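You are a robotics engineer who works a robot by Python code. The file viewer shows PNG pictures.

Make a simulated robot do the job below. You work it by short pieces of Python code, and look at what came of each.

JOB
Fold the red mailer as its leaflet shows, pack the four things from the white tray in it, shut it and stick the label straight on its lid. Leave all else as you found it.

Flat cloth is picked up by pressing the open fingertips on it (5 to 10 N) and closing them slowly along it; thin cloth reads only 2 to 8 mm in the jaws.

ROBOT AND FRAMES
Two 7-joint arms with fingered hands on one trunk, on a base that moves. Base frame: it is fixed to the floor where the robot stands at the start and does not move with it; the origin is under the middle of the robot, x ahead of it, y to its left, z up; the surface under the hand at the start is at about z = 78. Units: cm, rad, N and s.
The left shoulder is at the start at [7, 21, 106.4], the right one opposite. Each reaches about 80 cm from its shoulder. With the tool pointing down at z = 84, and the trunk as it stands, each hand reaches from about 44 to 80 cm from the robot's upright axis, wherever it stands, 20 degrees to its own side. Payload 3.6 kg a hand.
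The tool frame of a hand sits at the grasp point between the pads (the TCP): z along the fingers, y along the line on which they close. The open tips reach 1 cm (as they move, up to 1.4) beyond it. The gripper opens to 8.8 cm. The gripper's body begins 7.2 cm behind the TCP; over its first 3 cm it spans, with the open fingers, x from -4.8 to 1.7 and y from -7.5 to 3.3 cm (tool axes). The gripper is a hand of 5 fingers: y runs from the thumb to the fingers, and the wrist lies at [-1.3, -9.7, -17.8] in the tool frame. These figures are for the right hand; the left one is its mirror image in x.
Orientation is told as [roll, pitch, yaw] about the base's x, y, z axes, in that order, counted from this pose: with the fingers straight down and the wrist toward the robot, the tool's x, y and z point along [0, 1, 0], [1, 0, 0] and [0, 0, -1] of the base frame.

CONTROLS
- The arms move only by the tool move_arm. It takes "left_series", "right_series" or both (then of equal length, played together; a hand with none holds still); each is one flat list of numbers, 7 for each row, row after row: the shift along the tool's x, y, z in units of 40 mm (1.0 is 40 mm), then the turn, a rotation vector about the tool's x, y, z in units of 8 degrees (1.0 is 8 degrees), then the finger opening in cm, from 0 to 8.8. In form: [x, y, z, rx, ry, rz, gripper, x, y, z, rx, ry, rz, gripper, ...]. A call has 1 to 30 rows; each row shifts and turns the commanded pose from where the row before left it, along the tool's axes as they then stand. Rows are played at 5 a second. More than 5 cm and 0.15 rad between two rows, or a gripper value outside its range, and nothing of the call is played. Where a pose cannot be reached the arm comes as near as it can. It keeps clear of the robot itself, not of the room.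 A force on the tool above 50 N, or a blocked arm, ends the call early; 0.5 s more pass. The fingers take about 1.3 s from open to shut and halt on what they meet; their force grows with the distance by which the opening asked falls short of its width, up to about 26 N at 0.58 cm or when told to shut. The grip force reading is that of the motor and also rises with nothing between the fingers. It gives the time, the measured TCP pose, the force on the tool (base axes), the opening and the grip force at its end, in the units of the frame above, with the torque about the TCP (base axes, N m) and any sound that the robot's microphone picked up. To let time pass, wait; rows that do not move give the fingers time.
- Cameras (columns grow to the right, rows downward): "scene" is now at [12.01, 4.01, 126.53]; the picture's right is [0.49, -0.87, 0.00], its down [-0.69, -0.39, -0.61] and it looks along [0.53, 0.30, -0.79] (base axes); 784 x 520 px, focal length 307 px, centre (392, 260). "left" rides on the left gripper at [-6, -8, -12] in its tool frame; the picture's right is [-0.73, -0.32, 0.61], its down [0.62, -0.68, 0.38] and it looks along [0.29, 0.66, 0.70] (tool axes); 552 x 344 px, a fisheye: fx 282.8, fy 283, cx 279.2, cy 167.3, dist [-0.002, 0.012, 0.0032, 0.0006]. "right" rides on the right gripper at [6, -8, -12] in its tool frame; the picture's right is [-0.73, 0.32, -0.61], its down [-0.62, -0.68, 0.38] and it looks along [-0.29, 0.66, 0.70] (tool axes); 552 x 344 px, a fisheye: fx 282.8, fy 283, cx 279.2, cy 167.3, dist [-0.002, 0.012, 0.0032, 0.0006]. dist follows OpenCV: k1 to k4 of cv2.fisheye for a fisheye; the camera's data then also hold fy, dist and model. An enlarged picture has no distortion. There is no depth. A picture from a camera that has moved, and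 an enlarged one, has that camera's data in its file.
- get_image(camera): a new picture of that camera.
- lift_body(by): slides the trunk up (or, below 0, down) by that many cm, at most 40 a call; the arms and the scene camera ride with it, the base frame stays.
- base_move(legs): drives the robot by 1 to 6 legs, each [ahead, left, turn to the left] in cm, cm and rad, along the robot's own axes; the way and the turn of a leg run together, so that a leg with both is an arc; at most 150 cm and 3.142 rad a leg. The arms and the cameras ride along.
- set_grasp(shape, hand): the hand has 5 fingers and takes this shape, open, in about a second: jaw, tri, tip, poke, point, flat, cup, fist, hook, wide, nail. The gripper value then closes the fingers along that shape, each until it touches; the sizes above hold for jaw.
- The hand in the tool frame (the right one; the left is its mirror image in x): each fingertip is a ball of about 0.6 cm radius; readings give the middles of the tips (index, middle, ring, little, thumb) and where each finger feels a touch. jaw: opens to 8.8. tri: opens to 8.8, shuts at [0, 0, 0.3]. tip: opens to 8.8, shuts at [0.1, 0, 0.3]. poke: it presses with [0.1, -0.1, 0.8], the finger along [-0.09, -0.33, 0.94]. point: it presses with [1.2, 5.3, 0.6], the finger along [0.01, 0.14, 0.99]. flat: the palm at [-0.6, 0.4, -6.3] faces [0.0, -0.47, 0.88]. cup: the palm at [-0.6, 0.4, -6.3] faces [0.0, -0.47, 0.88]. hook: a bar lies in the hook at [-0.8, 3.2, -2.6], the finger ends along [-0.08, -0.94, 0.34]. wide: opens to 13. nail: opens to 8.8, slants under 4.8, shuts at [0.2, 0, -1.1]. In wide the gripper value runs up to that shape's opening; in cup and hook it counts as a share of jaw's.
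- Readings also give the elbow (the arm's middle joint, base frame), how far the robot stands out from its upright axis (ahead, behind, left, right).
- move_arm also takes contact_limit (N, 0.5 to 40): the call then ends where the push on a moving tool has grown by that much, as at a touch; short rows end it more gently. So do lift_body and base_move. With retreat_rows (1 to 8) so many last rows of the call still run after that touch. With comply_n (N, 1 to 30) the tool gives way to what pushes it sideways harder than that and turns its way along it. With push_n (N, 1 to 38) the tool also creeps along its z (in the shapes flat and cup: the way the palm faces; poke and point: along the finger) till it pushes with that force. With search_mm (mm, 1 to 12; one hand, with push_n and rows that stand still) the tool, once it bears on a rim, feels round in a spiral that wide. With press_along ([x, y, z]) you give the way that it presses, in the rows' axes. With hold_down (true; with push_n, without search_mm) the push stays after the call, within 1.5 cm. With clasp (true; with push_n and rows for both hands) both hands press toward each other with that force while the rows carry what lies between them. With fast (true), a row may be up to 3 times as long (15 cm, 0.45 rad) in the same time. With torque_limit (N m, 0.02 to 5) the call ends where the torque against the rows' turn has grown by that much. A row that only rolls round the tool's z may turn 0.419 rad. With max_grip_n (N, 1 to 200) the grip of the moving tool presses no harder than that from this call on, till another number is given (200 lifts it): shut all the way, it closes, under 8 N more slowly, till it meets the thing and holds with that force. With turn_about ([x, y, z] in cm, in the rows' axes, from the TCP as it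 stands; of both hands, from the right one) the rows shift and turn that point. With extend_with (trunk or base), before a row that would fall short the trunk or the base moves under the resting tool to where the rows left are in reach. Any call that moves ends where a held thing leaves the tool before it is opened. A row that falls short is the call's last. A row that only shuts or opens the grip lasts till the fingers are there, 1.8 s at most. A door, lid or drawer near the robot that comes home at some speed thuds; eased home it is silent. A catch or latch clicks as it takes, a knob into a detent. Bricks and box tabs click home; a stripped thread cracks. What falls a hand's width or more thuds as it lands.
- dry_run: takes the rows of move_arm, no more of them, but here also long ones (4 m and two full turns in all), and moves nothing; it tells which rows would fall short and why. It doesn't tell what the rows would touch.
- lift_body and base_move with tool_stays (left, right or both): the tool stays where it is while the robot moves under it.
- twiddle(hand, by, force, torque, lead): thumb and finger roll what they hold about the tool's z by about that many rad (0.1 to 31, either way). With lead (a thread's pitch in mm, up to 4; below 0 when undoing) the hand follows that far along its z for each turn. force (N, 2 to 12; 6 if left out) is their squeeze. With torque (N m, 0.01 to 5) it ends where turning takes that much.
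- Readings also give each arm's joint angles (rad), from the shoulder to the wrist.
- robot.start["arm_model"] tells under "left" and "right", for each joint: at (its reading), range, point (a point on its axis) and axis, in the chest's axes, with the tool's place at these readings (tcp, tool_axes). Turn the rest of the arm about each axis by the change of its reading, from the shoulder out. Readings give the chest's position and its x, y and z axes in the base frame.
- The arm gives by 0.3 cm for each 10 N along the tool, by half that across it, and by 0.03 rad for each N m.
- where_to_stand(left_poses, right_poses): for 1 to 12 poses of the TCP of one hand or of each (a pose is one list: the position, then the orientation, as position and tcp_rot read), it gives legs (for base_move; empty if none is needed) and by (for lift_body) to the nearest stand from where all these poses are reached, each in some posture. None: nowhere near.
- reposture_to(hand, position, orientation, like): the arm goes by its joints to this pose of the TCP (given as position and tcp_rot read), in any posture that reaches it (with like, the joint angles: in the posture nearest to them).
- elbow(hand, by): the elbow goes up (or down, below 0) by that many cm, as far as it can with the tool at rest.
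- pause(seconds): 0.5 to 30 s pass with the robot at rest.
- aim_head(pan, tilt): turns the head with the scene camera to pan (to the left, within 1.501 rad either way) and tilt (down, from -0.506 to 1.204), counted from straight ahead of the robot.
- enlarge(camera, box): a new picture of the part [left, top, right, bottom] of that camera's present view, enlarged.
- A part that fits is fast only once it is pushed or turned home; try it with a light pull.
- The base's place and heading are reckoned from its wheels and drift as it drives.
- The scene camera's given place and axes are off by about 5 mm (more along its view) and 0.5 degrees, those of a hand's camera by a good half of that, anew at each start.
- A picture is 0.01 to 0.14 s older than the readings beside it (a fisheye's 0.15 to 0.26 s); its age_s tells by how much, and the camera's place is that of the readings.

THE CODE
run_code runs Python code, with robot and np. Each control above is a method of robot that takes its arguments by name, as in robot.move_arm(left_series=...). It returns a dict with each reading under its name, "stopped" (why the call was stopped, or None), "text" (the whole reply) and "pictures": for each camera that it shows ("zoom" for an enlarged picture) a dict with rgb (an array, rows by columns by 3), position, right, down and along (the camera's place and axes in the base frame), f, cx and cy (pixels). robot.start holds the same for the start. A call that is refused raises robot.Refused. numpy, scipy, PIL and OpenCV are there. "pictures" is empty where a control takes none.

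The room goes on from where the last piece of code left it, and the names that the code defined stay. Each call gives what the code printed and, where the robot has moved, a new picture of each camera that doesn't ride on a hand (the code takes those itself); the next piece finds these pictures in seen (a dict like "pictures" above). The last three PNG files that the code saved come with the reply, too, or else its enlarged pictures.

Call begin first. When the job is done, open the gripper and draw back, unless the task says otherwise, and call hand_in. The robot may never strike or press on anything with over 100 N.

Request:
begin()

```text
The code runs in /workdir/runs/start0.
clock: 0.0
left_position: [38.01, 43.1, 90.02]
left_tcp_rot: [0.0, 0.002, -0.001]
left_ft_force: [0.1, 0.0, 0.6]
left_ft_torque: [0.03, 0.02, 0.0]
left_width: 8.76
left_finger_force: 0.1
left_shape: jaw
left_fingertips: [[-0.49, 4.85, 0.29], [0.92, 4.95, 0.32], [2.31, 4.97, -0.04], [3.7, 4.82, -1.6], [0.0, -4.97, 0.11]]
left_joint angles: [-0.55, 1.098, 0.895, 2.236, 1.225, -1.414, 0.276]
left_elbow: [2.5, 49.43, 95.46]
right_position: [56.76, 3.96, 95.65]
right_tcp_rot: [0.0, 0.002, 0.0]
right_ft_force: [0.2, 0.8, 0.4]
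right_ft_torque: [0.0, 0.01, 0.01]
right_width: 8.78
right_finger_force: 0.0
right_shape: jaw
right_fingertips: [[0.51, 4.86, 0.23], [-0.77, 5.04, 0.3], [-2.35, 4.97, 0.01], [-3.6, 4.73, -1.56], [-0.03, -5.08, 0.11]]
right_joint angles: [1.803, 0.22, -1.639, 1.548, -1.976, 1.41, -1.766]
right_elbow: [36.84, -24.56, 113.14]
trunk travel left (down, up): [-60.0, 34.0]
robot x, y, heading: [0.13, -0.19, 0.003]
stands out: [63.1, 26.7, 56.3, 30.6]
chest position: [0.26, 0.13, 106.47]
chest axes: [[1.0, 0.0, -0.0022], [0.0, 1.0, -0.0016], [0.0022, 0.0016, 1.0]]
head pan, tilt: [0.517, 0.908]
at 0 s; pictures: scene
```

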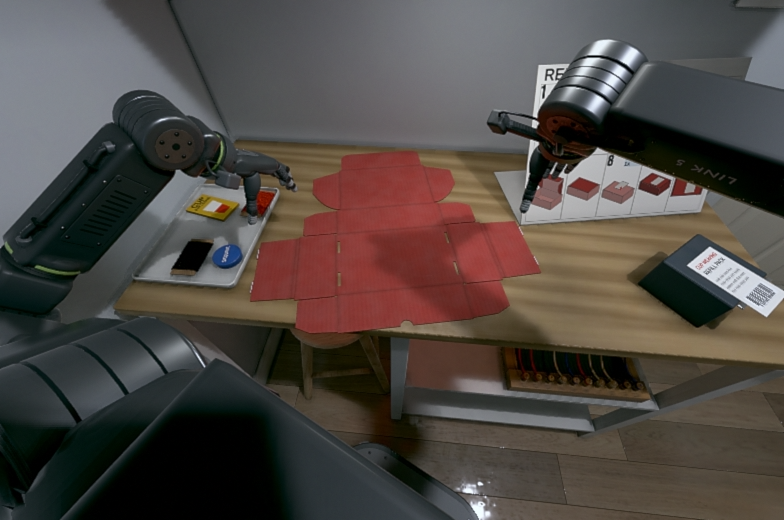

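```python
import pprint
s=robot.start
print({k:v for k,v in s.items() if k not in('pictures','text')})
p=s['pictures']['scene']; print({k:v for k,v in p.items() if k!='rgb'})
print([m for m in dir(robot) if not m.startswith('_')])
r=robot.enlarge(camera='scene',box=[490,40,784,240])
r=robot.enlarge(camera='scene',box=[230,130,560,350])
r=robot.enlarge(camera='scene',box=[120,170,300,300])
```

```text
{'stopped': None, 'clock': 0.0, 'left_position': [38.01, 43.1, 90.02], 'left_tcp_rot': [0.0, 0.002, -0.001], 'left_ft_force': [0.1, 0.0, 0.6], 'left_ft_torque': [0.03, 0.02, 0.0], 'left_width': 8.76, 'left_finger_force': 0.1, 'left_shape': 'jaw', 'left_fingertips': [[-0.49, 4.85, 0.29], [0.92, 4.95, 0.32], [2.31, 4.97, -0.04], [3.7, 4.82, -1.6], [0.0, -4.97, 0.11]], 'left_joint angles': [-0.55, 1.098, 0.895, 2.236, 1.225, -1.414, 0.276], 'left_elbow': [2.5, 49.43, 95.46], 'right_position': [56.76, 3.96, 95.65], 'right_tcp_rot': [0.0, 0.002, 0.0], 'right_ft_force': [0.2, 0.8, 0.4], 'right_ft_torque': [0.0, 0.01, 0.01], 'right_width': 8.78, 'right_finger_force': 0.0, 'right_shape': 'jaw', 'right_fingertips': [[0.51, 4.86, 0.23], [-0.77, 5.04, 0.3], [-2.35, 4.97, 0.01], [-3.6, 4.73, -1.56], [-0.03, -5.08, 0.11]], 'right_joint angles': [1.803, 0.22, -1.639, 1.548, -1.976, 1.41, -1.766], 'right_elbow': [36.84, -24.56, 113.14], 'trunk travel left (down, up)': [-60.0, 34.0], 'robot x, y, heading': [0.13, -0.19, 0.003], 'stands out': [63.1, 26.7, 56.3, 30.6], 'chest position': [0.26, 0.13, 106.47], 'chest axes': [[1.0, 0.0, -0.0022], [0.0, 1.0, -0.0016], [0.0022, 0.0016, 1.0]], 'head pan, tilt': [0.517, 0.908], 'arm_model': {'left': {'at': [-0.55013, 1.09851, 0.89466, 2.23489, 1.22574, -1.41372, 0.27594], 'range': [[-1.15192, 2.96706], [-0.40143, 2.56563], [-2.56563, 2.56563], [0.03491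, 2.51327], [-2.86234, 2.86234], [-1.41372, 1.41372], [-3.00197, 3.00197]], 'point': [[6.76, 14.07, 0.05], [6.76, 20.86, 0.06], [4.58, 29.06, -3.5], [2.1, 49.23, -11.03], [11.1, 49.39, -7.25], [27.97, 44.04, 1.65], [31.29, 44.05, -2.74]], 'axis': [[0.0, -1.0, -0.0016], [0.8536, 0.0008, -0.5209], [0.237, -0.8911, 0.387], [0.3756, -0.2833, -0.8824], [-0.8516, 0.2701, -0.4492], [-0.2171, -0.9618, -0.1669], [-0.6045, -0.0018, 0.7966]], 'slides': [False, False, False, False, False, False, False], 'tcp': [37.71, 42.82, -16.11], 'tool_axes': [[0.0001, 1.0, 0.0024], [1.0, -0.0001, 0.0034], [0.0034, 0.0024, -1.0]]}, 'right': {'at': [1.8031, 0.21974, -1.63886, 1.54846, -1.97641, 1.41092, -1.76575], 'range': [[-1.15192, 2.96706], [-0.40143, 2.56563], [-2.56563, 2.56563], [0.03491, 2.51327], [-2.86234, 2.86234], [-1.41372, 1.41372], [-3.00197, 3.00197]], 'point': [[6.76, -14.41, 0.01], [6.76, -21.2, 0.0], [15.5, -23.21, 2.08], [36.54, -25.06, 6.9], [41.61, -16.74, 7.48], [46.53, 2.44, 7.3], [49.85, 2.45, 2.92]], 'axis': [[0.0, -1.0, -0.0016], [0.2324, 0.0016, -0.9726], [0.9492, -0.2184, 0.2265], [-0.2175, 0.0648, 0.9739], [0.2485, 0.9686, -0.0089], [-0.7815, 0.1951, -0.5926], [0.6045, 0.0019, -0.7966]], 'slides': [False, False, False, False, False, False, False], 'tcp': [56.28, 3.75, -10.44], 'tool_axes': [[-0.0001, 1.0, 0.0024], [1.0, 0.0001, 0.0034], [0.0034, 0.0024, -1.0]]}}}
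{'position': array([ 12.01,   4.01, 126.53]), 'right': array([ 4.932e-01, -8.699e-01,  3.000e-04]), 'down': array([-0.6867, -0.3895, -0.6138]), 'along': array([ 0.5341,  0.3025, -0.7895]), 'f': 307.3, 'cx': 392.0, 'cy': 260.0, 'age_s': 0.036}
['Refused', 'start']
at 0 s; pictures: 002_zoom.png, 003_zoom.png, 004_zoom.png
```

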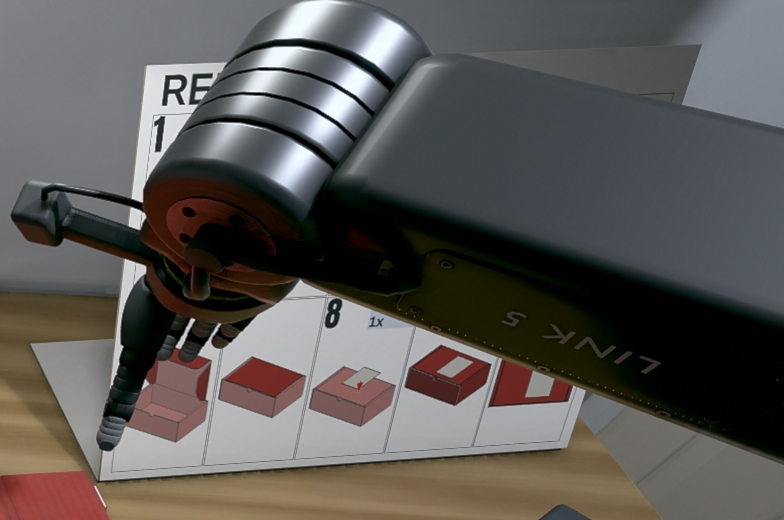

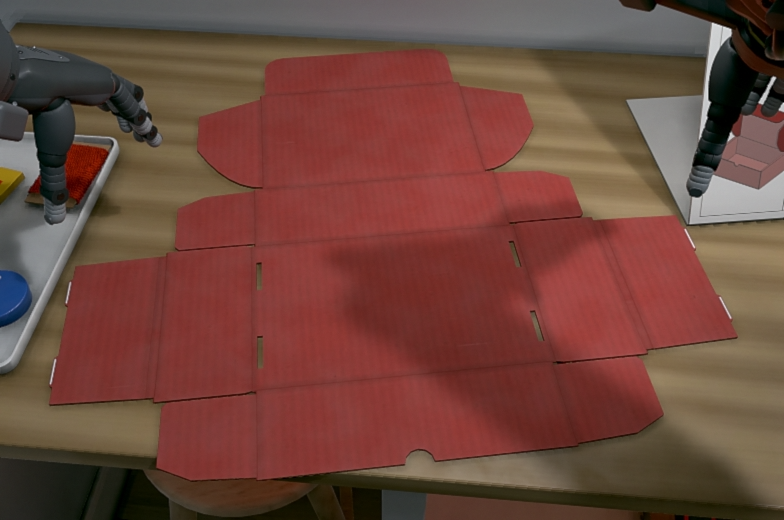

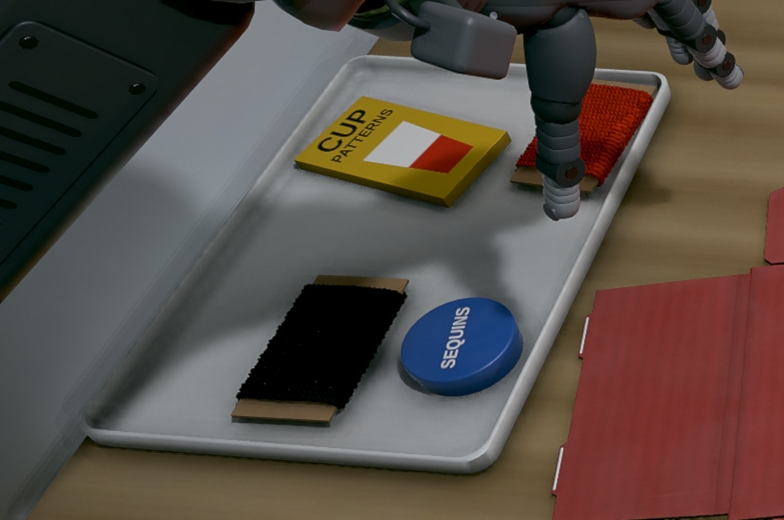

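```python
import numpy as np, cv2, time
from scipy.spatial.transform import Rotation as Rot
from PIL import Image
np.set_printoptions(precision=2,suppress=True,linewidth=160)
R0=np.array([[0,1,0],[1,0,0],[0,0,-1.]]).T
def rpy2R(r): return Rot.from_euler('xyz',r).as_matrix()@R0
def R2rpy(R): return Rot.from_matrix(R@R0.T).as_euler('xyz')
S=dict(robot.start)
def upd(r):
    for k,v in r.items():
        if k not in('pictures','text'): S[k]=v
    return r
def pose(h): return np.array(S[h+'_position'],float), rpy2R(S[h+'_tcp_rot'])
def ray(p,u,v):
    if 'dist' in p and p.get('dist') is not None:
        K=np.array([[p['f'],0,p['cx']],[0,p.get('fy',p['f']),p['cy']],[0,0,1.]])
        xy=cv2.fisheye.undistortPoints(np.array([[[u,v]]],float),K,np.array(p['dist'],float))[0,0]
    else: xy=((u-p['cx'])/p['f'],(v-p['cy'])/p['f'])
    d=np.array(p['along'])+xy[0]*np.array(p['right'])+xy[1]*np.array(p['down'])
    return np.array(p['position']),d/np.linalg.norm(d)
def onz(p,u,v,z):
    o,d=ray(p,u,v); return o+d*(z-o[2])/d[2]
def proj(p,X):
    d=np.array(X,float)-p['position']; c=np.array([d@p['right'],d@p['down'],d@p['along']])
    if 'dist' in p and p.get('dist') is not None:
        K=np.array([[p['f'],0,p['cx']],[0,p.get('fy',p['f']),p['cy']],[0,0,1.]])
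        return cv2.fisheye.distortPoints((c[:2]/c[2]).reshape(1,1,2),K,np.array(p['dist'],float))[0,0]
    return np.array([p['cx']+p['f']*c[0]/c[2],p['cy']+p['f']*c[1]/c[2]])
def tri(*obs):
    A=np.zeros((3,3));b=np.zeros(3);rs=[]
    for p,u,v in obs:
        o,d=ray(p,u,v);M=np.eye(3)-np.outer(d,d);A+=M;b+=M@o;rs.append((o,M))
    X=np.linalg.solve(A,b); return X,[round(float(np.linalg.norm(M@(X-o))),2) for o,M in rs]
p0=robot.start['pictures']['scene']
for n,uv in dict(tFL=(116,310),tFR=(784,368),tBL=(233,139),tBR=(525,155),baseNL=(338,296),baseNR=(464,283),baseFR=(445,225),baseFL=(337,234),lidFL=(342,156),lidFR=(418,152),Lend1=(251,301),Lend2=(261,242),Rend1=(541,272),Rend2=(515,221),frontL=(338,332),frontR=(474,318),label=(735,270),leafL=(522,224),leafR=(702,211)).items():
    print(n,onz(p0,*uv,78))
```

```text
tFL [10.89 59.67 78.  ]
tFR [ 56.53 -41.58  78.  ]
tBL [60.66 84.24 78.  ]
tBR [94.24  8.96 78.  ]
baseNL [32.68 27.09 78.  ]
baseNR [46.77  8.05 78.  ]
baseFR [59.05 17.29 78.  ]
baseFL [45.16 36.32 78.  ]
lidFL [69.25 52.04 78.  ]
lidFR [81.13 34.95 78.  ]
Lend1 [24.05 40.19 78.  ]
Lend2 [35.45 48.84 78.  ]
Rend1 [56.55 -4.02 78.  ]
Rend2 [67.85  4.27 78.  ]
frontL [26.91 22.94 78.  ]
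frontR [40.75  3.84 78.  ]
label [ 75.72 -36.84  78.  ]
leafL [67.69  2.67 78.  ]
leafR [ 92.12 -32.    78.  ]
at 0 s; pictures: none, as the robot has not moved
```

```python
from scipy.spatial.transform import Slerp
G={'left':8.8,'right':8.8}
def seg_n(p,R,p2,R2,step=3.0,ang=0.12):
    return max(1,int(np.ceil(max(np.linalg.norm(p2-p)/step,np.linalg.norm(Rot.from_matrix(R.T@R2).as_rotvec())/ang)-1e-6)))
def interp(p,R,p2,R2,n):
    rv=Rot.from_matrix(R.T@R2).as_rotvec()
    return [(p+(p2-p)*i/n,R@Rot.from_rotvec(rv*i/n).as_matrix()) for i in range(1,n+1)]
def rows_of(p,R,path,gs):
    out=[]
    for (p2,R2),g in zip(path,gs):
        out+=list(R.T@(p2-p)/4)+list(Rot.from_matrix(R.T@R2).as_rotvec()/np.radians(8))+[g]
        p,R=p2,R2
    return [float(x) for x in out]
def brief(r=None,hs=('left','right')):
    if r is not None and r.get('stopped'): print('STOPPED:',r['stopped'])
    if r is not None:
        for k in r:
            if k not in KEYS0: print('  ',k,':',r[k])
    for h in hs:
        print(h[0].upper(),'p',np.array(S[h+'_position']),'rpy',np.round(np.degrees(S[h+'_tcp_rot']),1),'F',S[h+'_ft_force'],'w',S[h+'_width'],'ff',S[h+'_finger_force'],'t',S['clock'])
KEYS0=set(robot.start.keys())|{'pictures','text'}
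def goto(h,p2=None,R2=None,g=None,step=3.0,ang=0.12,quiet=False,**kw):
    p,R=pose(h)
    p2=p if p2 is None else np.array(p2,float); R2=R if R2 is None else R2
    if g is not None: G[h]=g
    n=seg_n(p,R,p2,R2,step,ang); path=interp(p,R,p2,R2,n)
    while path:
        ch,path=path[:30],path[30:]
        r=upd(robot.move_arm(**{h+'_series':rows_of(p,R,ch,[G[h]]*len(ch))},**kw))
        p,R=ch[-1]
        if r['stopped']: break
    if not quiet or r['stopped']: brief(r,(h,))
    return r
def dry(h,p2,R2):
    p,R=pose(h); n=min(30,seg_n(p,R,np.array(p2,float),R2))
    r=robot.dry_run(**{h+'_series':rows_of(p,R,interp(p,R,np.array(p2,float),R2,n),[G[h]]*n)})
    print(r['text'])
dry('right',[40,-35,100],rpy2R([0,0,0]))
r=goto('right',[42,-30,100])
print(r['text'])
r=robot.enlarge(camera='scene',box=[500,45,770,235])
```

```text
every row is in reach
right fingertips at the last pose, as now bent (base frame): [[44.7, -34.6, 99.9], [44.8, -36.0, 99.8], [44.8, -37.4, 100.1], [44.6, -38.7, 101.7], [34.8, -35.1, 100.0]]
   right joints allow a turn about the tool's z of : [0.524, -0.524]
R p [ 41.84 -29.86  99.96] rpy [-0.1  0.1  0. ] F [-0.8, -0.8, 0.6] w 8.79 ff 0.0 t 3.9
clock: 3.9
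left_position: [38.02, 43.07, 90.06]
left_tcp_rot: [-0.002, 0.002, -0.001]
left_ft_force: [-0.6, 0.8, -0.4]
left_ft_torque: [0.0, 0.03, -0.03]
left_width: 8.76
left_finger_force: 0.1
left_shape: jaw
left_fingertips: [[-0.49, 4.85, 0.29], [0.92, 4.95, 0.32], [2.31, 4.97, -0.04], [3.7, 4.82, -1.6], [0.0, -4.97, 0.11]]
left_joint angles: [-0.55, 1.101, 0.892, 2.229, 1.227, -1.41, 0.274]
left_elbow: [2.47, 49.17, 95.43]
right_position: [41.84, -29.86, 99.96]
right_tcp_rot: [-0.002, 0.002, 0.0]
right_ft_force: [-0.8, -0.8, 0.6]
right_ft_torque: [0.04, 0.05, -0.02]
right_width: 8.79
right_finger_force: 0.0
right_shape: jaw
right_fingertips: [[0.51, 4.86, 0.23], [-0.77, 5.04, 0.3], [-2.35, 4.97, 0.01], [-3.6, 4.73, -1.56], [-0.03, -5.08, 0.11]]
right_joint angles: [2.381, 1.452, -1.974, 2.316, -1.721, 1.382, -2.267]
right_elbow: [12.22, -51.29, 110.15]
right joints allow a turn about the tool's z of: [0.524, -0.524]
trunk travel left (down, up): [-60.0, 34.0]
robot x, y, heading: [0.13, -0.19, 0.003]
stands out: [48.3, 26.7, 56.2, 57.9]
chest position: [0.11, 0.02, 106.4]
chest axes: [[1.0, 0.0, -0.0013], [0.0, 1.0, -0.0003], [0.0013, 0.0003, 1.0]]
head pan, tilt: [0.517, 0.908]
at 4 s; pictures: scene, 007_zoom.png
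```

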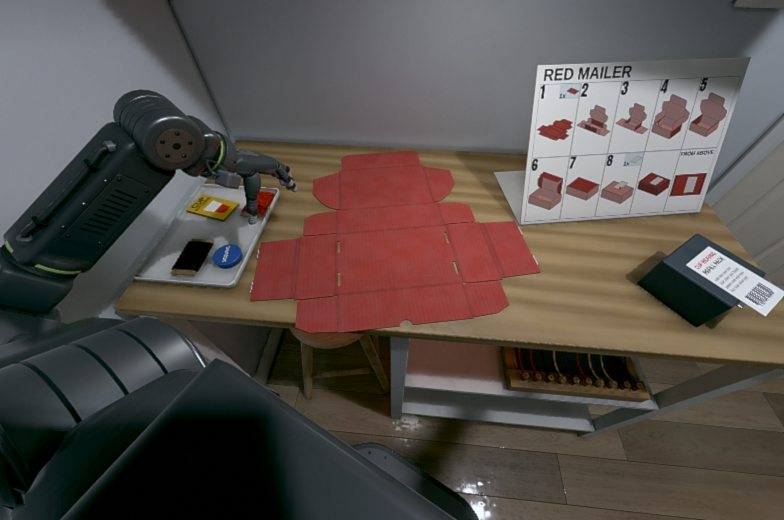

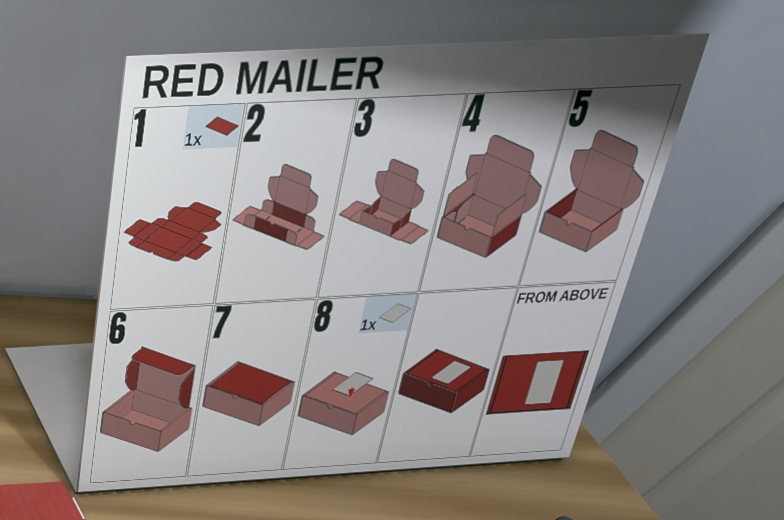

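```python
r=robot.enlarge(camera='scene',box=[570,80,660,145])
r=robot.enlarge(camera='scene',box=[645,80,735,145])
r=robot.enlarge(camera='scene',box=[520,150,630,222])
```

```text
at 4 s; pictures: 009_zoom.png, 010_zoom.png, 011_zoom.png
```

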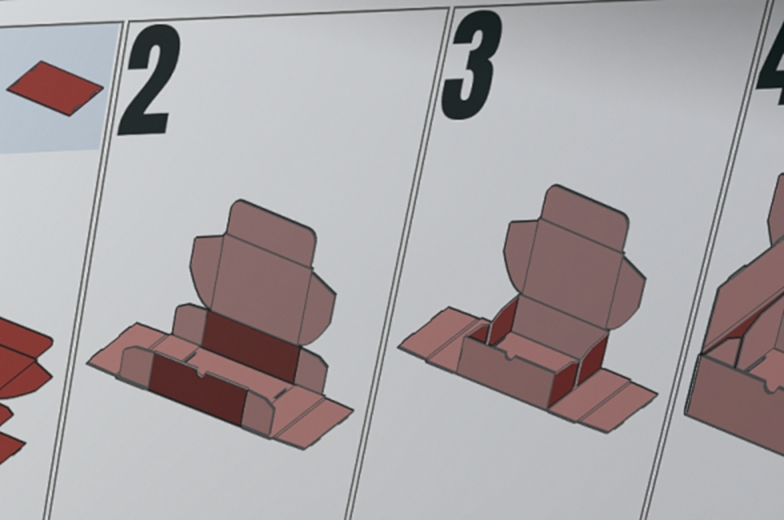

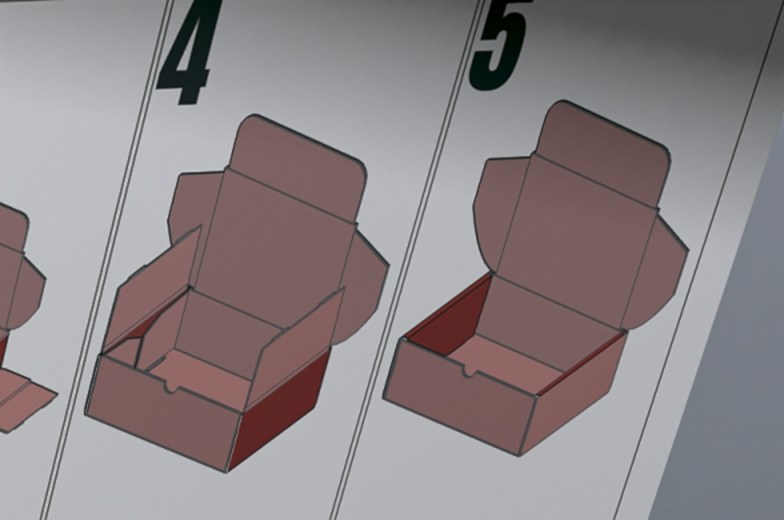

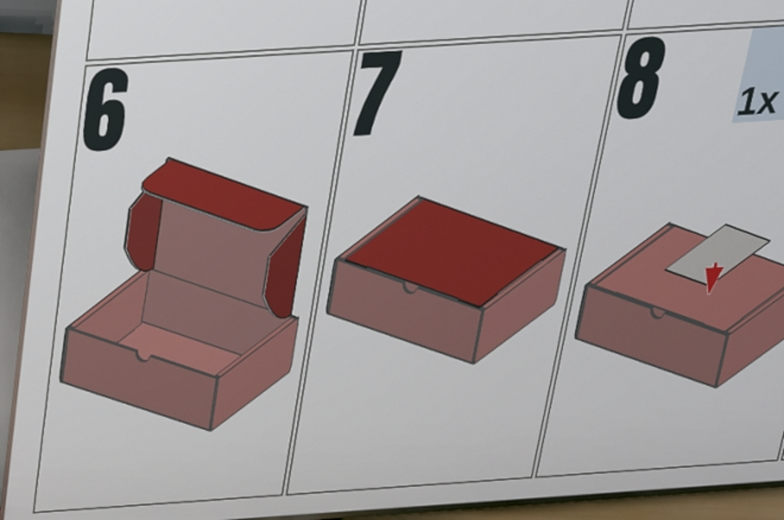

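```python
r=robot.enlarge(camera='scene',box=[615,145,720,215])
r=robot.enlarge(camera='scene',box=[630,225,784,335])
r=robot.get_image(camera='right'); Image.fromarray(r['pictures']['right']['rgb']).save('r.png')
print({k:v for k,v in r['pictures']['right'].items() if k!='rgb'})
```

```text
{'position': array([ 33.98, -23.86, 111.97]), 'right': array([ 0.33, -0.73,  0.61]), 'down': array([-0.68, -0.62, -0.38]), 'along': array([ 0.66, -0.29, -0.7 ]), 'f': 282.8, 'cx': 279.2, 'cy': 167.3, 'fy': 283.0, 'dist': array([-0.  ,  0.01,  0.  ,  0.  ]), 'model': 'fisheye', 'age_s': 0.182}
at 4 s; pictures: r.png
```

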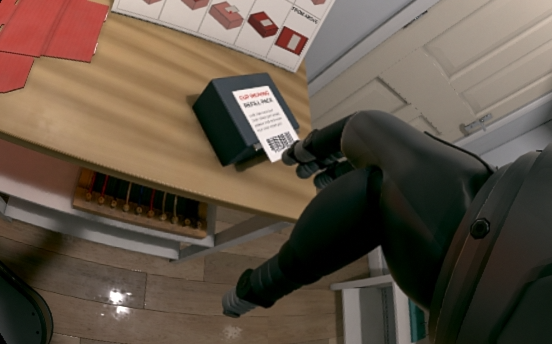

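```python
r=robot.enlarge(camera='scene',box=[615,145,720,215])
r=robot.enlarge(camera='scene',box=[630,225,784,335])
r=robot.enlarge(camera='right',box=[170,60,340,180])
```

```text
at 4 s; pictures: 015_zoom.png, 016_zoom.png, 017_zoom.png
```

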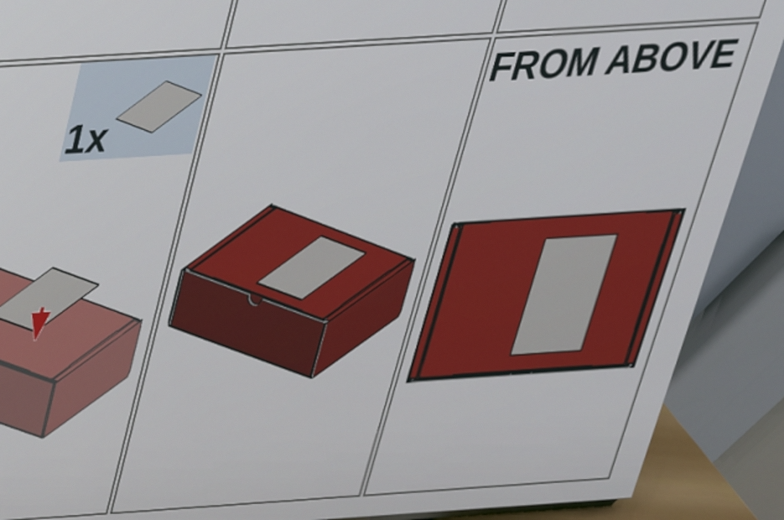

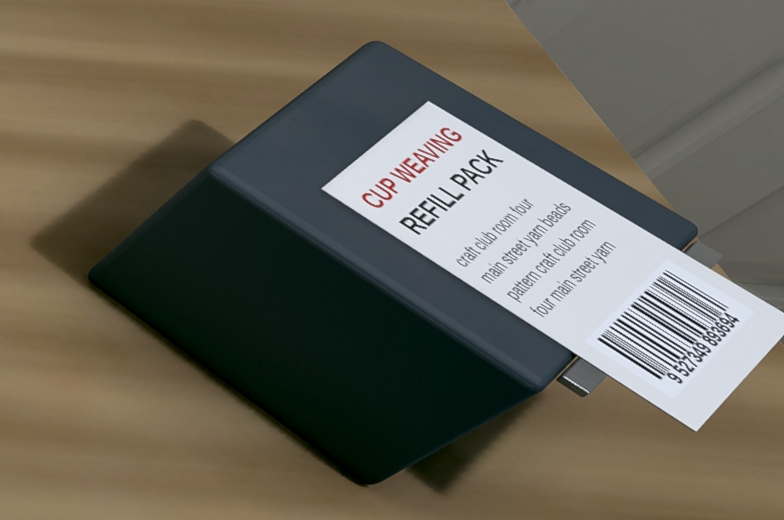

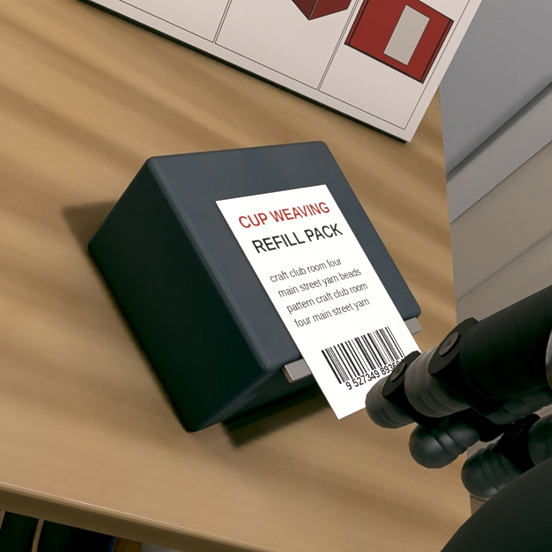

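```python
def save(p,n): Image.fromarray(p['rgb']).save(n)
r=upd(robot.aim_head(pan=1.4,tilt=0.8)); pA=robot.get_image(camera='scene')['pictures']['scene']; save(pA,'a.png')
r=upd(robot.aim_head(pan=-0.5,tilt=1.1)); pB=robot.get_image(camera='scene')['pictures']['scene']; save(pB,'b.png')
pL=robot.get_image(camera='left')['pictures']['left']; save(pL,'l.png')
r=upd(robot.aim_head(pan=0.45,tilt=0.95))
```

```text
at 9 s; pictures: scene, a.png, b.png, l.png
```

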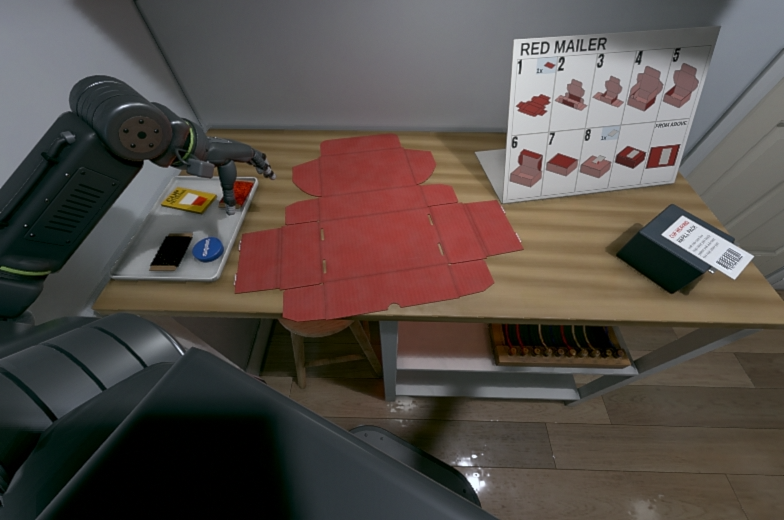

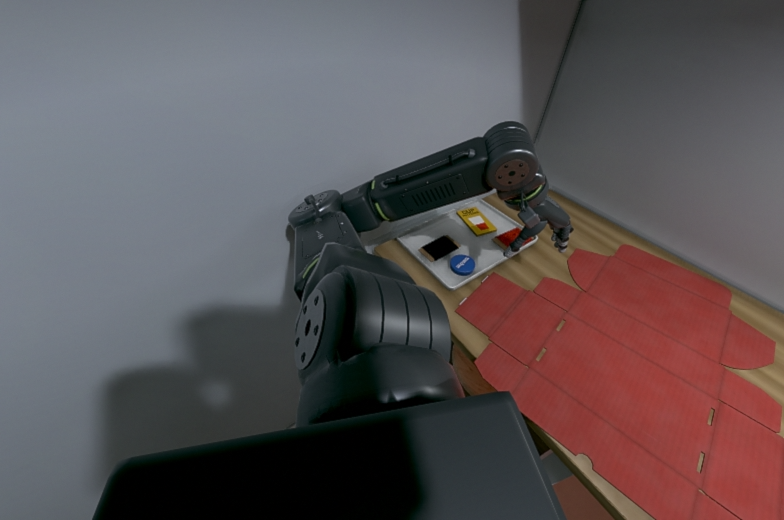

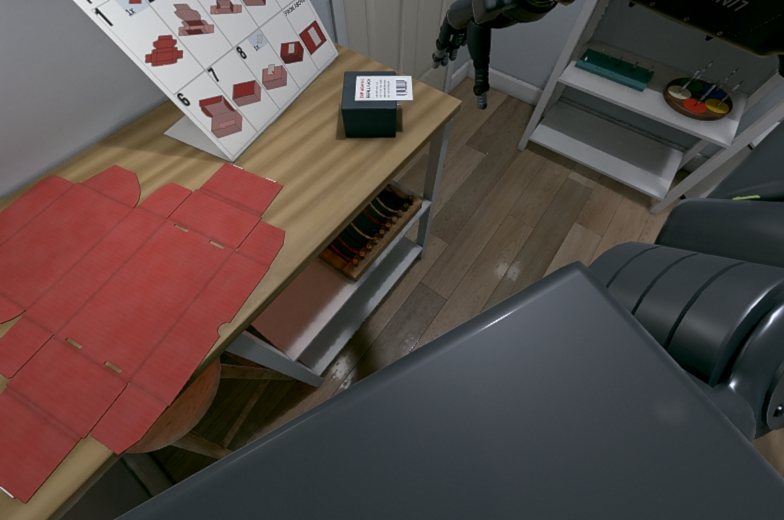

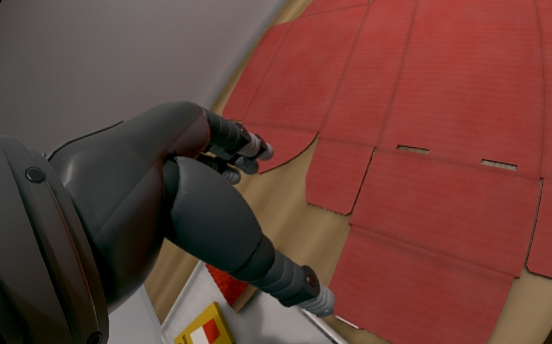

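```python
AM=robot.start['arm_model']
def fk(h,q):
    m=AM[h]; R=np.eye(3); t=np.zeros(3); pts=[]; axs=[]
    for i in range(7):
        a=np.array(m['axis'][i]); a=a/np.linalg.norm(a); c=np.array(m['point'][i])
        pts.append(R@c+t); axs.append(R@a)
        Ri=Rot.from_rotvec(a*(q[i]-m['at'][i])).as_matrix()
        t=t+R@(c-Ri@c); R=R@Ri
    return R@np.array(m['tcp'])+t, R@np.array(m['tool_axes']).T, np.array(pts), np.array(axs)
def chest(): return np.array(S['chest position']), np.array(S['chest axes']).T
def fkw(h,q=None):
    q=S[h+'_joint angles'] if q is None else q
    c,C=chest(); p,R,pts,_=fk(h,q); return c+C@p,C@R,pts@C.T+c
for h in('left','right'):
    p,R,pts=fkw(h); print(h,p,R2rpy(R),S[h+'_position']); print(pts)
for p,uv in((p0,(168,0)),(p0,(228,138)),(pA,(583,0)),(pA,(535,140))):
    o,d=ray(p,*uv); print(o,np.degrees(np.arctan2(d[1],d[0])))
    # intersect with table back line
    n=np.array([np.cos(np.radians(24.3)),np.sin(np.radians(24.3))]); 
    for off in(0,4):
        t=(np.array([60.66,84.24])@n+off-o[:2]@n)/(d[:2]@n); X=o+d*t; print(X, X[:2]@np.array([-n[1],n[0]]))
r=robot.enlarge(camera='left',box=[290,120,470,280])
r=robot.enlarge(camera='left',box=[290,220,552,344])
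r=robot.enlarge(camera='scene',box=[225,220,365,330])
```

```text
left [37.88 42.91 90.19] [ 0. -0.  0.] [38.02, 43.07, 90.06]
[[  6.86  14.08 106.44]
 [  6.86  20.87 106.45]
 [  4.69  29.08 102.91]
 [  2.23  49.27  95.41]
 [ 11.25  49.45  99.14]
 [ 28.18  44.16 107.96]
 [ 31.49  44.16 103.57]]
right [ 41.56 -30.   100.05] [ 0. -0.  0.] [41.8, -29.86, 99.89]
[[  6.86 -14.4  106.4 ]
 [  6.86 -21.19 106.4 ]
 [  7.6  -30.33 107.16]
 [ 11.99 -51.35 110.09]
 [ 19.69 -46.23 113.21]
 [ 31.84 -31.29 117.81]
 [ 35.15 -31.28 113.42]]
[ 12.01   4.01 126.53] 59.17258357743808
[ 60.33  84.98 109.24] 52.6214196894571
[ 62.83  89.16 108.34] 55.409013782882404
[ 12.01   4.01 126.53] 59.46413445251262
[60.09 85.51 78.24] 53.20830266620952
[62.57 89.72 75.74] 56.02624405093245
[  6.56   8.23 127.43] 54.7895948723432
[ 60.48  84.64 119.16] 52.25045880286665
[ 63.16  88.43 118.75] 54.605660511126366
[  6.56   8.23 127.43] 54.83171162301346
[60.45 84.71 88.94] 52.33026689069462
[63.12 88.51 87.03] 54.68942998010531
at 9 s; pictures: 025_zoom.png, 026_zoom.png, 027_zoom.png
```

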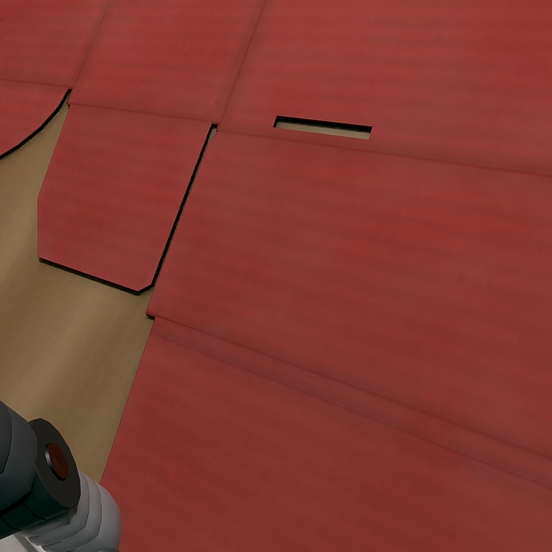

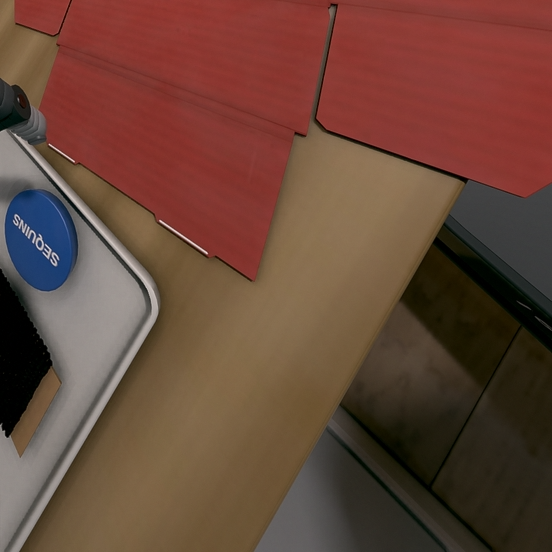

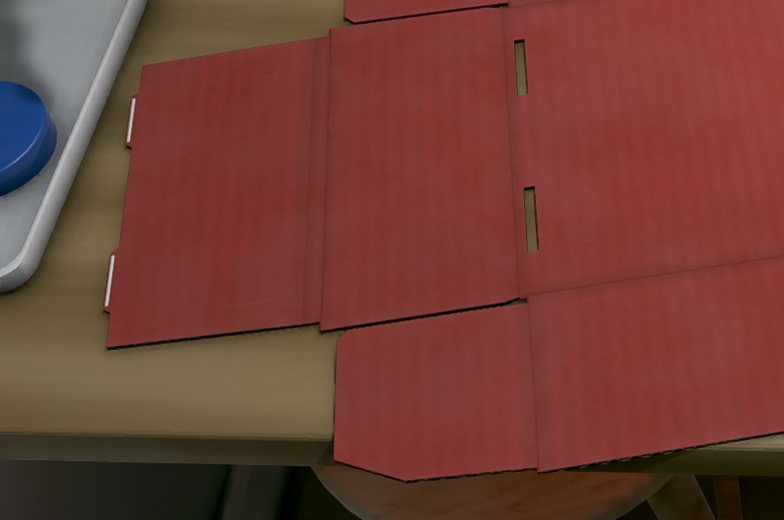

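```python
p1=seen['scene']
a=onz(p1,96,310,78); b=onz(p1,784,324,78); print(a,b)
d=(b-a)[:2]; TH=np.arctan2(d[0],-d[1]); print('table heading',np.degrees(TH))
def T(X): 
    X=np.array(X,float); return np.array([X[0]*np.cos(TH)+X[1]*np.sin(TH),-X[0]*np.sin(TH)+X[1]*np.cos(TH),X[2]])
for n,(u,v,z) in dict(FL=(96,310,78),FR=(784,324,78),leg=(390,402,0),leg2=(573,403,0),stool1=(301,388,0),stoolseat=(320,337,45),base1=(372,427,20),base2=(470,475,20),base3=(480,500,20),trayNR=(222,286,79),trayFR=(258,178,79),trayNL=(111,275,79),leafL=(505,203,78),leafR=(675,184,78),leafB=(475,152,78),disp1=(617,255,78),disp2=(671,293,78),back=(480,135,78)).items():
    X=onz(p1,u,v,z); print(n,X,T(X))
```

```text
[10.98 59.63 78.  ] [ 59.51 -46.67  78.  ]
table heading 24.537127150797733
FL [10.98 59.63 78.  ] [34.75 49.69 78.  ]
FR [ 59.51 -46.67  78.  ] [ 34.75 -67.17  78.  ]
leg [32.86 14.32  0.  ] [35.84 -0.62  0.  ]
leg2 [ 62.71 -48.21   0.  ] [ 37.03 -69.9    0.  ]
stool1 [22.31 47.68  0.  ] [40.1  34.11  0.  ]
stoolseat [31.84 34.99 45.  ] [43.5 18.6 45. ]
base1 [20.79 14.43 20.  ] [24.91  4.49 20.  ]
base2 [ 22.24 -16.2   20.  ] [ 13.5  -23.98  20.  ]
base3 [ 18.04 -20.35  20.  ] [  7.96 -26.01  20.  ]
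trayNR [23.85 42.68 79.  ] [39.42 28.92 79.  ]
trayFR [49.64 56.22 79.  ] [68.5  30.53 79.  ]
trayNL [16.8  62.59 79.  ] [41.28 49.96 79.  ]
leafL [67.64  2.42 78.  ] [ 62.54 -25.88  78.  ]
leafR [ 91.15 -31.8   78.  ] [ 69.71 -66.78  78.  ]
leafB [82.68 13.87 78.  ] [ 80.97 -21.72  78.  ]
disp1 [ 62.91 -20.7   78.  ] [ 48.63 -44.96  78.  ]
disp2 [ 57.96 -29.84  78.  ] [ 40.33 -51.22  78.  ]
back [90.57 14.87 78.  ] [ 88.56 -24.09  78.  ]
at 9 s; pictures: none, as the robot has not moved
```

```python
def TI(a,l,z=None):
    if z is None: z=0
    return np.array([a*np.cos(TH)-l*np.sin(TH),a*np.sin(TH)+l*np.cos(TH),z])
r=upd(robot.lift_body(by=14)); brief(r)
print(T(S['left_elbow']))
r=upd(robot.base_move(legs=[[float(TI(0,-7)[0]),float(TI(0,-7)[1]),0.0]])); brief(r)
print(T(S['left_elbow']),S['robot x, y, heading'])
p,R=pose('left')
dry('left',p+[8,-12,-8],R)
goto('left',p+[8,-12,-8]); print(T(S['left_elbow']),S['left_joint angles'])
```

```text
L p [ 38.17  42.95 103.85] rpy [-0.1  0.1 -0.1] F [0.3, -0.1, -1.2] w 8.76 ff 0.0 t 11.5
R p [ 41.85 -29.83 113.9 ] rpy [0.  0.1 0. ] F [-0.1, 0.4, 0.8] w 8.79 ff 0.1 t 11.5
[ 22.65  44.14 109.26]
L p [ 40.98  36.77 104.05] rpy [-0.1  0.1 -0.1] F [-0.2, 0.8, 0.1] w 8.76 ff 0.0 t 13.2
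R p [ 44.53 -36.04 114.13] rpy [-0.1  0.1  0. ] F [1.1, 0.8, -0.7] w 8.79 ff 0.1 t 13.2
[ 22.53  37.12 109.4 ] [2.72, -6.22, 0.002]
every row is in reach
left fingertips at the last pose, as now bent (base frame): [[53.8, 24.2, 95.9], [53.9, 25.6, 95.8], [53.9, 27.0, 96.1], [53.7, 28.3, 97.7], [43.9, 24.7, 96.0]]
   left joints allow a turn about the tool's z of : [0.349, -1.745]
L p [48.86 24.67 96.05] rpy [-0.1  0.1 -0.1] F [0.1, 0.1, -0.8] w 8.77 ff 0.1 t 15.7
[ 35.25  31.57 126.25] [-0.761, 1.881, 0.414, 2.217, 0.859, -0.792, 1.229]
at 16 s; pictures: scene
```

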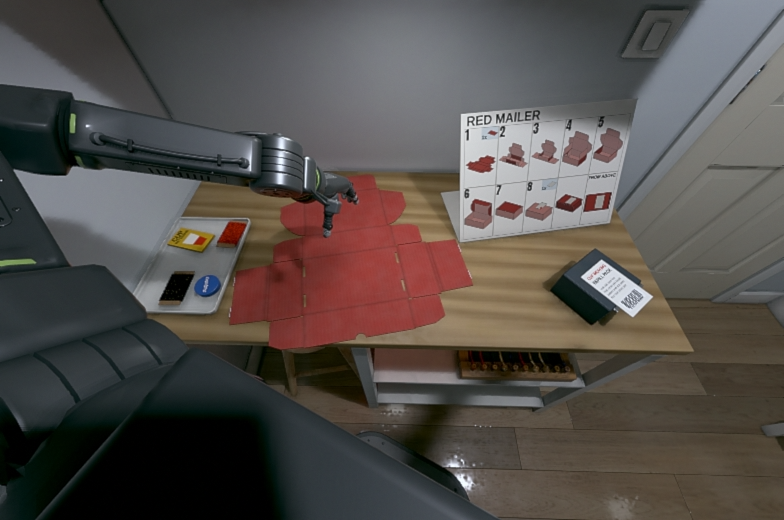

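```python
r=upd(robot.base_move(legs=[[0,0,float(TH-S['robot x, y, heading'][2])]])); brief(r)
print(T(S['left_elbow']),S['robot x, y, heading'],S['stands out'])
r=upd(robot.aim_head(pan=0.1,tilt=1.0))
p1=robot.get_image(camera='scene')['pictures']['scene']; print(p1['position'],T(p1['position']))
```

```text
L p [31.18 41.51 96.06] rpy [-0.2  0.1 25.1] F [0.2, -0.4, -0.5] w 8.77 ff 0.0 t 17.2
R p [ 53.35 -15.37 113.95] rpy [-0.2  0.2 25.2] F [0.6, -0.5, 0.3] w 8.79 ff 0.1 t 17.2
[ 15.55  43.48 126.22] [2.48, -6.58, 0.444] [52.4, 26.7, 57.5, 57.9]
[ 13.73  -0.35 139.82] [ 12.34  -6.02 139.82]
at 18 s; pictures: scene
```

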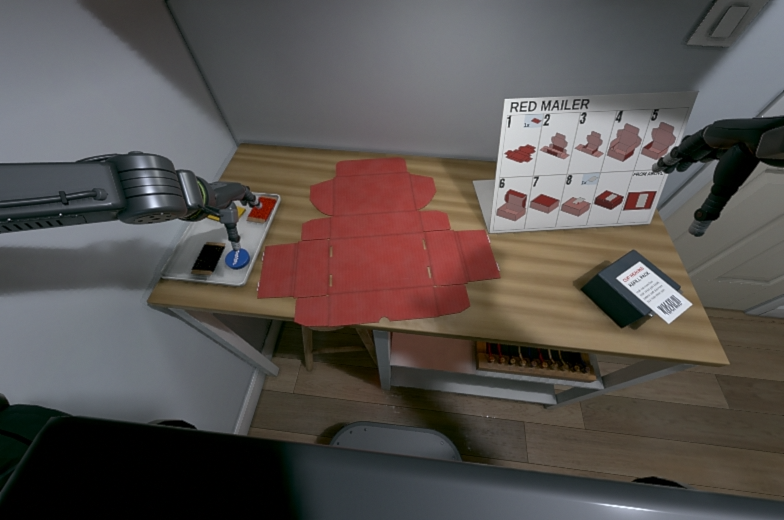

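```python
def projN(p,X):
    d=np.asarray(X,float).reshape(-1,3)-p['position']; c=np.stack([d@p['right'],d@p['down'],d@p['along']],1)
    c[:,2]=np.maximum(c[:,2],1e-3)
    if p.get('dist') is not None:
        K=np.array([[p['f'],0,p['cx']],[0,p.get('fy',p['f']),p['cy']],[0,0,1.]])
        return cv2.fisheye.distortPoints((c[:,:2]/c[:,2:]).reshape(-1,1,2),K,np.array(p['dist'],float))[:,0]
    return np.stack([p['cx']+p['f']*c[:,0]/c[:,2],p['cy']+p['f']*c[:,1]/c[:,2]],1)
BX=dict(c=np.array([45.9,22.2,0]),yaw=np.radians(36.5))
def Bax():
    y=BX['yaw']; return np.array([[np.sin(y),-np.cos(y),0],[np.cos(y),np.sin(y),0],[0,0,1]]).T  # columns u(right), v(away), z
Z0=78.0
def B(u,v,z=0): return BX['c']+Bax()@np.array([u,v,z])+[0,0,Z0]
def toB(X): return Bax().T@(np.array(X,float)-BX['c']-[0,0,Z0])
def ortho(p,z,ur,vr,s=14,name='o.png',grid=5):
    us=np.arange(ur[0],ur[1],1/s); vs=np.arange(vr[1],vr[0],-1/s)
    U,V=np.meshgrid(us,vs); X=np.stack([U,V,np.full_like(U,z)],-1).reshape(-1,3)@Bax().T+BX['c']+[0,0,Z0]
    uv=projN(p,X).reshape(U.shape+(2,)).astype(np.float32)
    im=cv2.remap(p['rgb'],uv[...,0]-0.5,uv[...,1]-0.5,cv2.INTER_CUBIC)
    im=np.ascontiguousarray(im)
    if grid:
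        for u in np.arange(np.ceil(ur[0]/grid)*grid,ur[1],grid):
            for v in np.arange(np.ceil(vr[0]/grid)*grid,vr[1],grid):
                x,y=int(round((u-ur[0])*s)),int(round((vr[1]-v)*s)); cv2.drawMarker(im,(x,y),(0,255,255),cv2.MARKER_CROSS,5,1)
            cv2.putText(im,'%g'%u,(x-6,12),0,0.4,(0,255,255),1)
        for v in np.arange(np.ceil(vr[0]/grid)*grid,vr[1],grid):
            cv2.putText(im,'%g'%v,(0,int((vr[1]-v)*s)+4),0,0.4,(0,255,255),1)
    if name: Image.fromarray(im).save(name)
    return im
def zoom(cam,box): return robot.enlarge(camera=cam,box=[int(b) for b in box])['pictures']['zoom']
pz=zoom('scene',[245,145,515,335]); print({k:v for k,v in pz.items() if k!='rgb'})
ortho(pz,0.15,(-32,32),(-20,42),s=15);
```

```text
{'position': array([ 13.73,  -0.35, 139.82]), 'right': array([ 0.51, -0.86, -0.  ]), 'down': array([-0.72, -0.43, -0.54]), 'along': array([ 0.46,  0.28, -0.84]), 'f': 840.9, 'cx': 424.8, 'cy': 314.7, 'age_s': 0.018}
at 18 s; pictures: o.png
```

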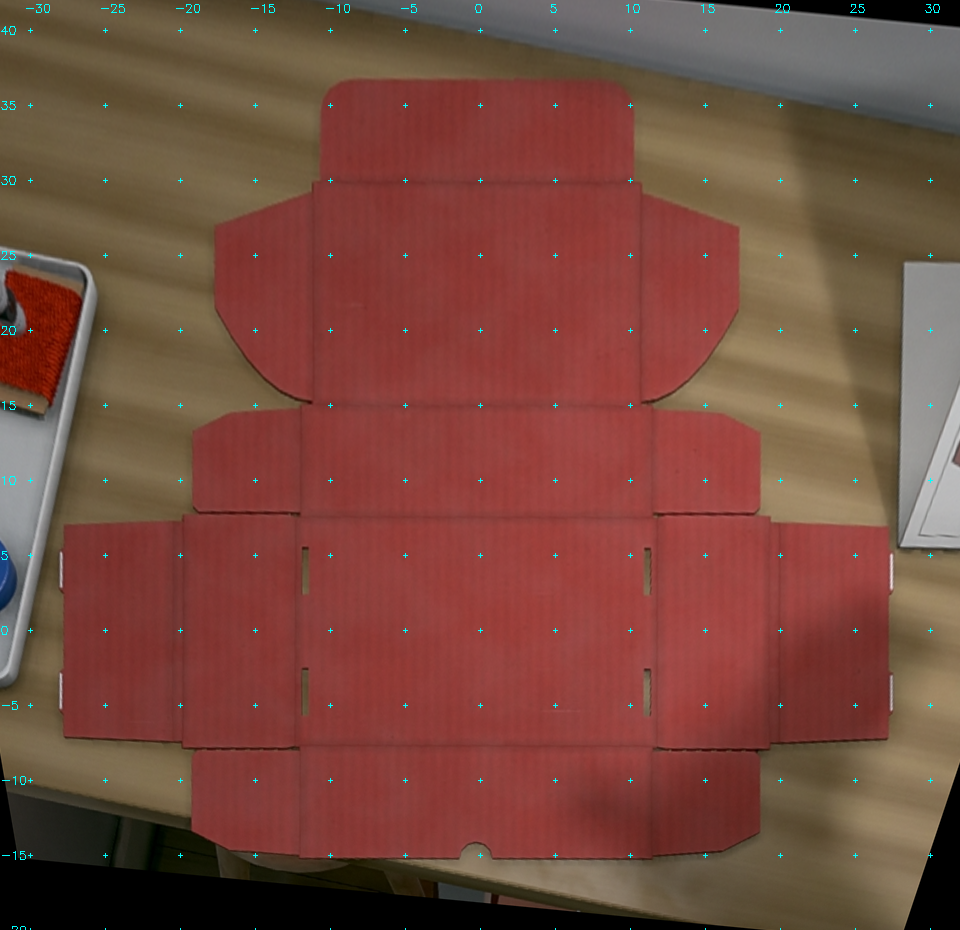

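```python
BX['c']=B(-0.27,-0.05,0)-[0,0,Z0]
def RB(yaw=0,pitch=0,roll=0):
    # orientation relative to box frame: degrees. roll about v (forward), pitch about left axis, yaw about z
    return rpy2R([np.radians(roll),np.radians(pitch),BX['yaw']+np.radians(yaw)])
def st(hs=('left','right')):
    for h in hs:
        p,R=pose(h); rp=np.degrees(R2rpy(R)); 
        print(h[0].upper(),'B',toB(p),'yaw,pitch,roll',np.round([rp[2]-np.degrees(BX['yaw']),rp[1],rp[0]],1),'F(B)',np.round(Bax().T@np.array(S[h+'_ft_force']),1),'w',S[h+'_width'],'q',np.round(S[h+'_joint angles'],2),'elbowT',np.round(T(S[h+'_elbow'])))
def tips(h):
    p,R=pose(h); return np.array([toB(p+R@np.array(t)) for t in S[h+'_fingertips']])
goto('right',B(16,-6,16),RB(0,-10))
r=upd(robot.set_grasp(shape='nail',hand='right')); print(r['text'])
for g in (4.8,3,1.5,0):
    r=goto('right',g=g,quiet=True); print(g,S['right_width'],S['right_fingertips'])
goto('right',g=3)
st()
pr=robot.get_image(camera='right')['pictures']['right']; save(pr,'r.png')
ps=robot.get_image(camera='scene')['pictures']['scene']
uv=proj(ps,pose('right')[0]); save(zoom('scene',[uv[0]-60,uv[1]-45,uv[0]+60,uv[1]+35]),'z.png')
uv=proj(pr,pose('right')[0]); save(zoom('right',[uv[0]-70,uv[1]-70,uv[0]+70,uv[1]+70]),'z2.png')
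```

```text
right joints allow a turn about the tool's z of : [5.061, -0.873]
R p [50.41  6.02 93.84] rpy [ -0.3 -10.   36.4] F [-0.5, -0.2, 0.4] w 8.79 ff 0.1 t 21.0
clock: 21.9
left_position: [31.28, 41.44, 96.11]
left_tcp_rot: [-0.001, 0.002, 0.442]
left_ft_force: [-0.1, -0.6, 0.0]
left_ft_torque: [0.01, 0.02, 0.0]
left_width: 8.77
left_finger_force: 0.0
left_shape: jaw
left_fingertips: [[-0.49, 4.85, 0.29], [0.92, 4.95, 0.32], [2.31, 4.97, -0.04], [3.7, 4.82, -1.6], [0.0, -4.97, 0.11]]
left_joint angles: [-0.757, 1.878, 0.414, 2.22, 0.859, -0.796, 1.225]
left_elbow: [-4.07, 45.66, 126.0]
right_position: [50.45, 6.03, 93.85]
right_tcp_rot: [-0.002, -0.177, 0.635]
right_ft_force: [-0.1, 0.3, 0.6]
right_ft_torque: [-0.01, 0.02, 0.01]
right_width: 8.72
right_finger_force: 0.0
right_shape: nail
right_fingertips: [[0.1, 4.89, 0.22], [-0.69, -0.31, -3.83], [-2.28, -0.63, -4.22], [-3.04, -0.74, -4.73], [-0.03, -5.08, 0.11]]
right_joint angles: [1.714, 0.703, -2.119, 2.218, -2.683, 1.119, -1.395]
right_elbow: [48.23, -27.83, 122.44]
trunk travel left (down, up): [-74.0, 20.0]
robot x, y, heading: [2.48, -6.58, 0.444]
stands out: [54.0, 26.7, 57.5, 46.2]
chest position: [3.11, -5.98, 120.33]
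chest axes: [[0.9048, 0.4259, -0.0024], [-0.4259, 0.9048, -0.0007], [0.0019, 0.0017, 1.0]]
head pan, tilt: [0.101, 1.0]
4.8 4.92 [[-0.05, 3.09, -0.98], [-0.67, -0.26, -3.98], [-2.02, -0.58, -4.71], [-3.11, -0.63, -5.22], [-0.08, -3.07, -1.14]]
3 3.0 [[0.07, 1.91, -1.15], [-0.76, -0.33, -3.96], [-2.01, -0.67, -4.56], [-2.95, -0.68, -5.21], [0.16, -2.18, -1.12]]
1.5 1.43 [[0.21, 1.21, -1.03], [-0.73, -0.18, -3.94], [-2.01, -0.67, -4.56], [-2.95, -0.68, -5.21], [0.22, -1.37, -1.18]]
0 0.0 [[0.4, 0.12, -1.08], [-0.73, -0.38, -4.13], [-2.12, -0.62, -4.82], [-2.98, -0.73, -5.29], [0.15, -0.48, -1.21]]
   left_mean force : [0.04, -0.07, -0.08]
   right_mean force : [0.13, -0.13, -0.43]
   right joints allow a turn about the tool's z of : [5.061, -0.873]
R p [50.45  6.03 93.85] rpy [ -0.1 -10.   36.4] F [-0.8, -0.4, 0.3] w 2.97 ff 0.1 t 29.4
L B [-23.88  -0.26  18.11] yaw,pitch,roll [-11.2   0.1  -0.1] F(B) [-0.4  0.   0.4] w 8.77 q [-0.76  1.88  0.41  2.22  0.86 -0.8   1.23] elbowT [ 15.  43. 126.]
R B [15.97 -5.91 15.85] yaw,pitch,roll [ -0.1 -10.   -0.1] F(B) [-0.2 -0.9  0.3] w 2.97 q [ 1.71  0.7  -2.12  2.22 -2.68  1.12 -1.4 ] elbowT [ 32. -45. 122.]
at 29 s; pictures: scene, r.png, z.png, z2.png
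```

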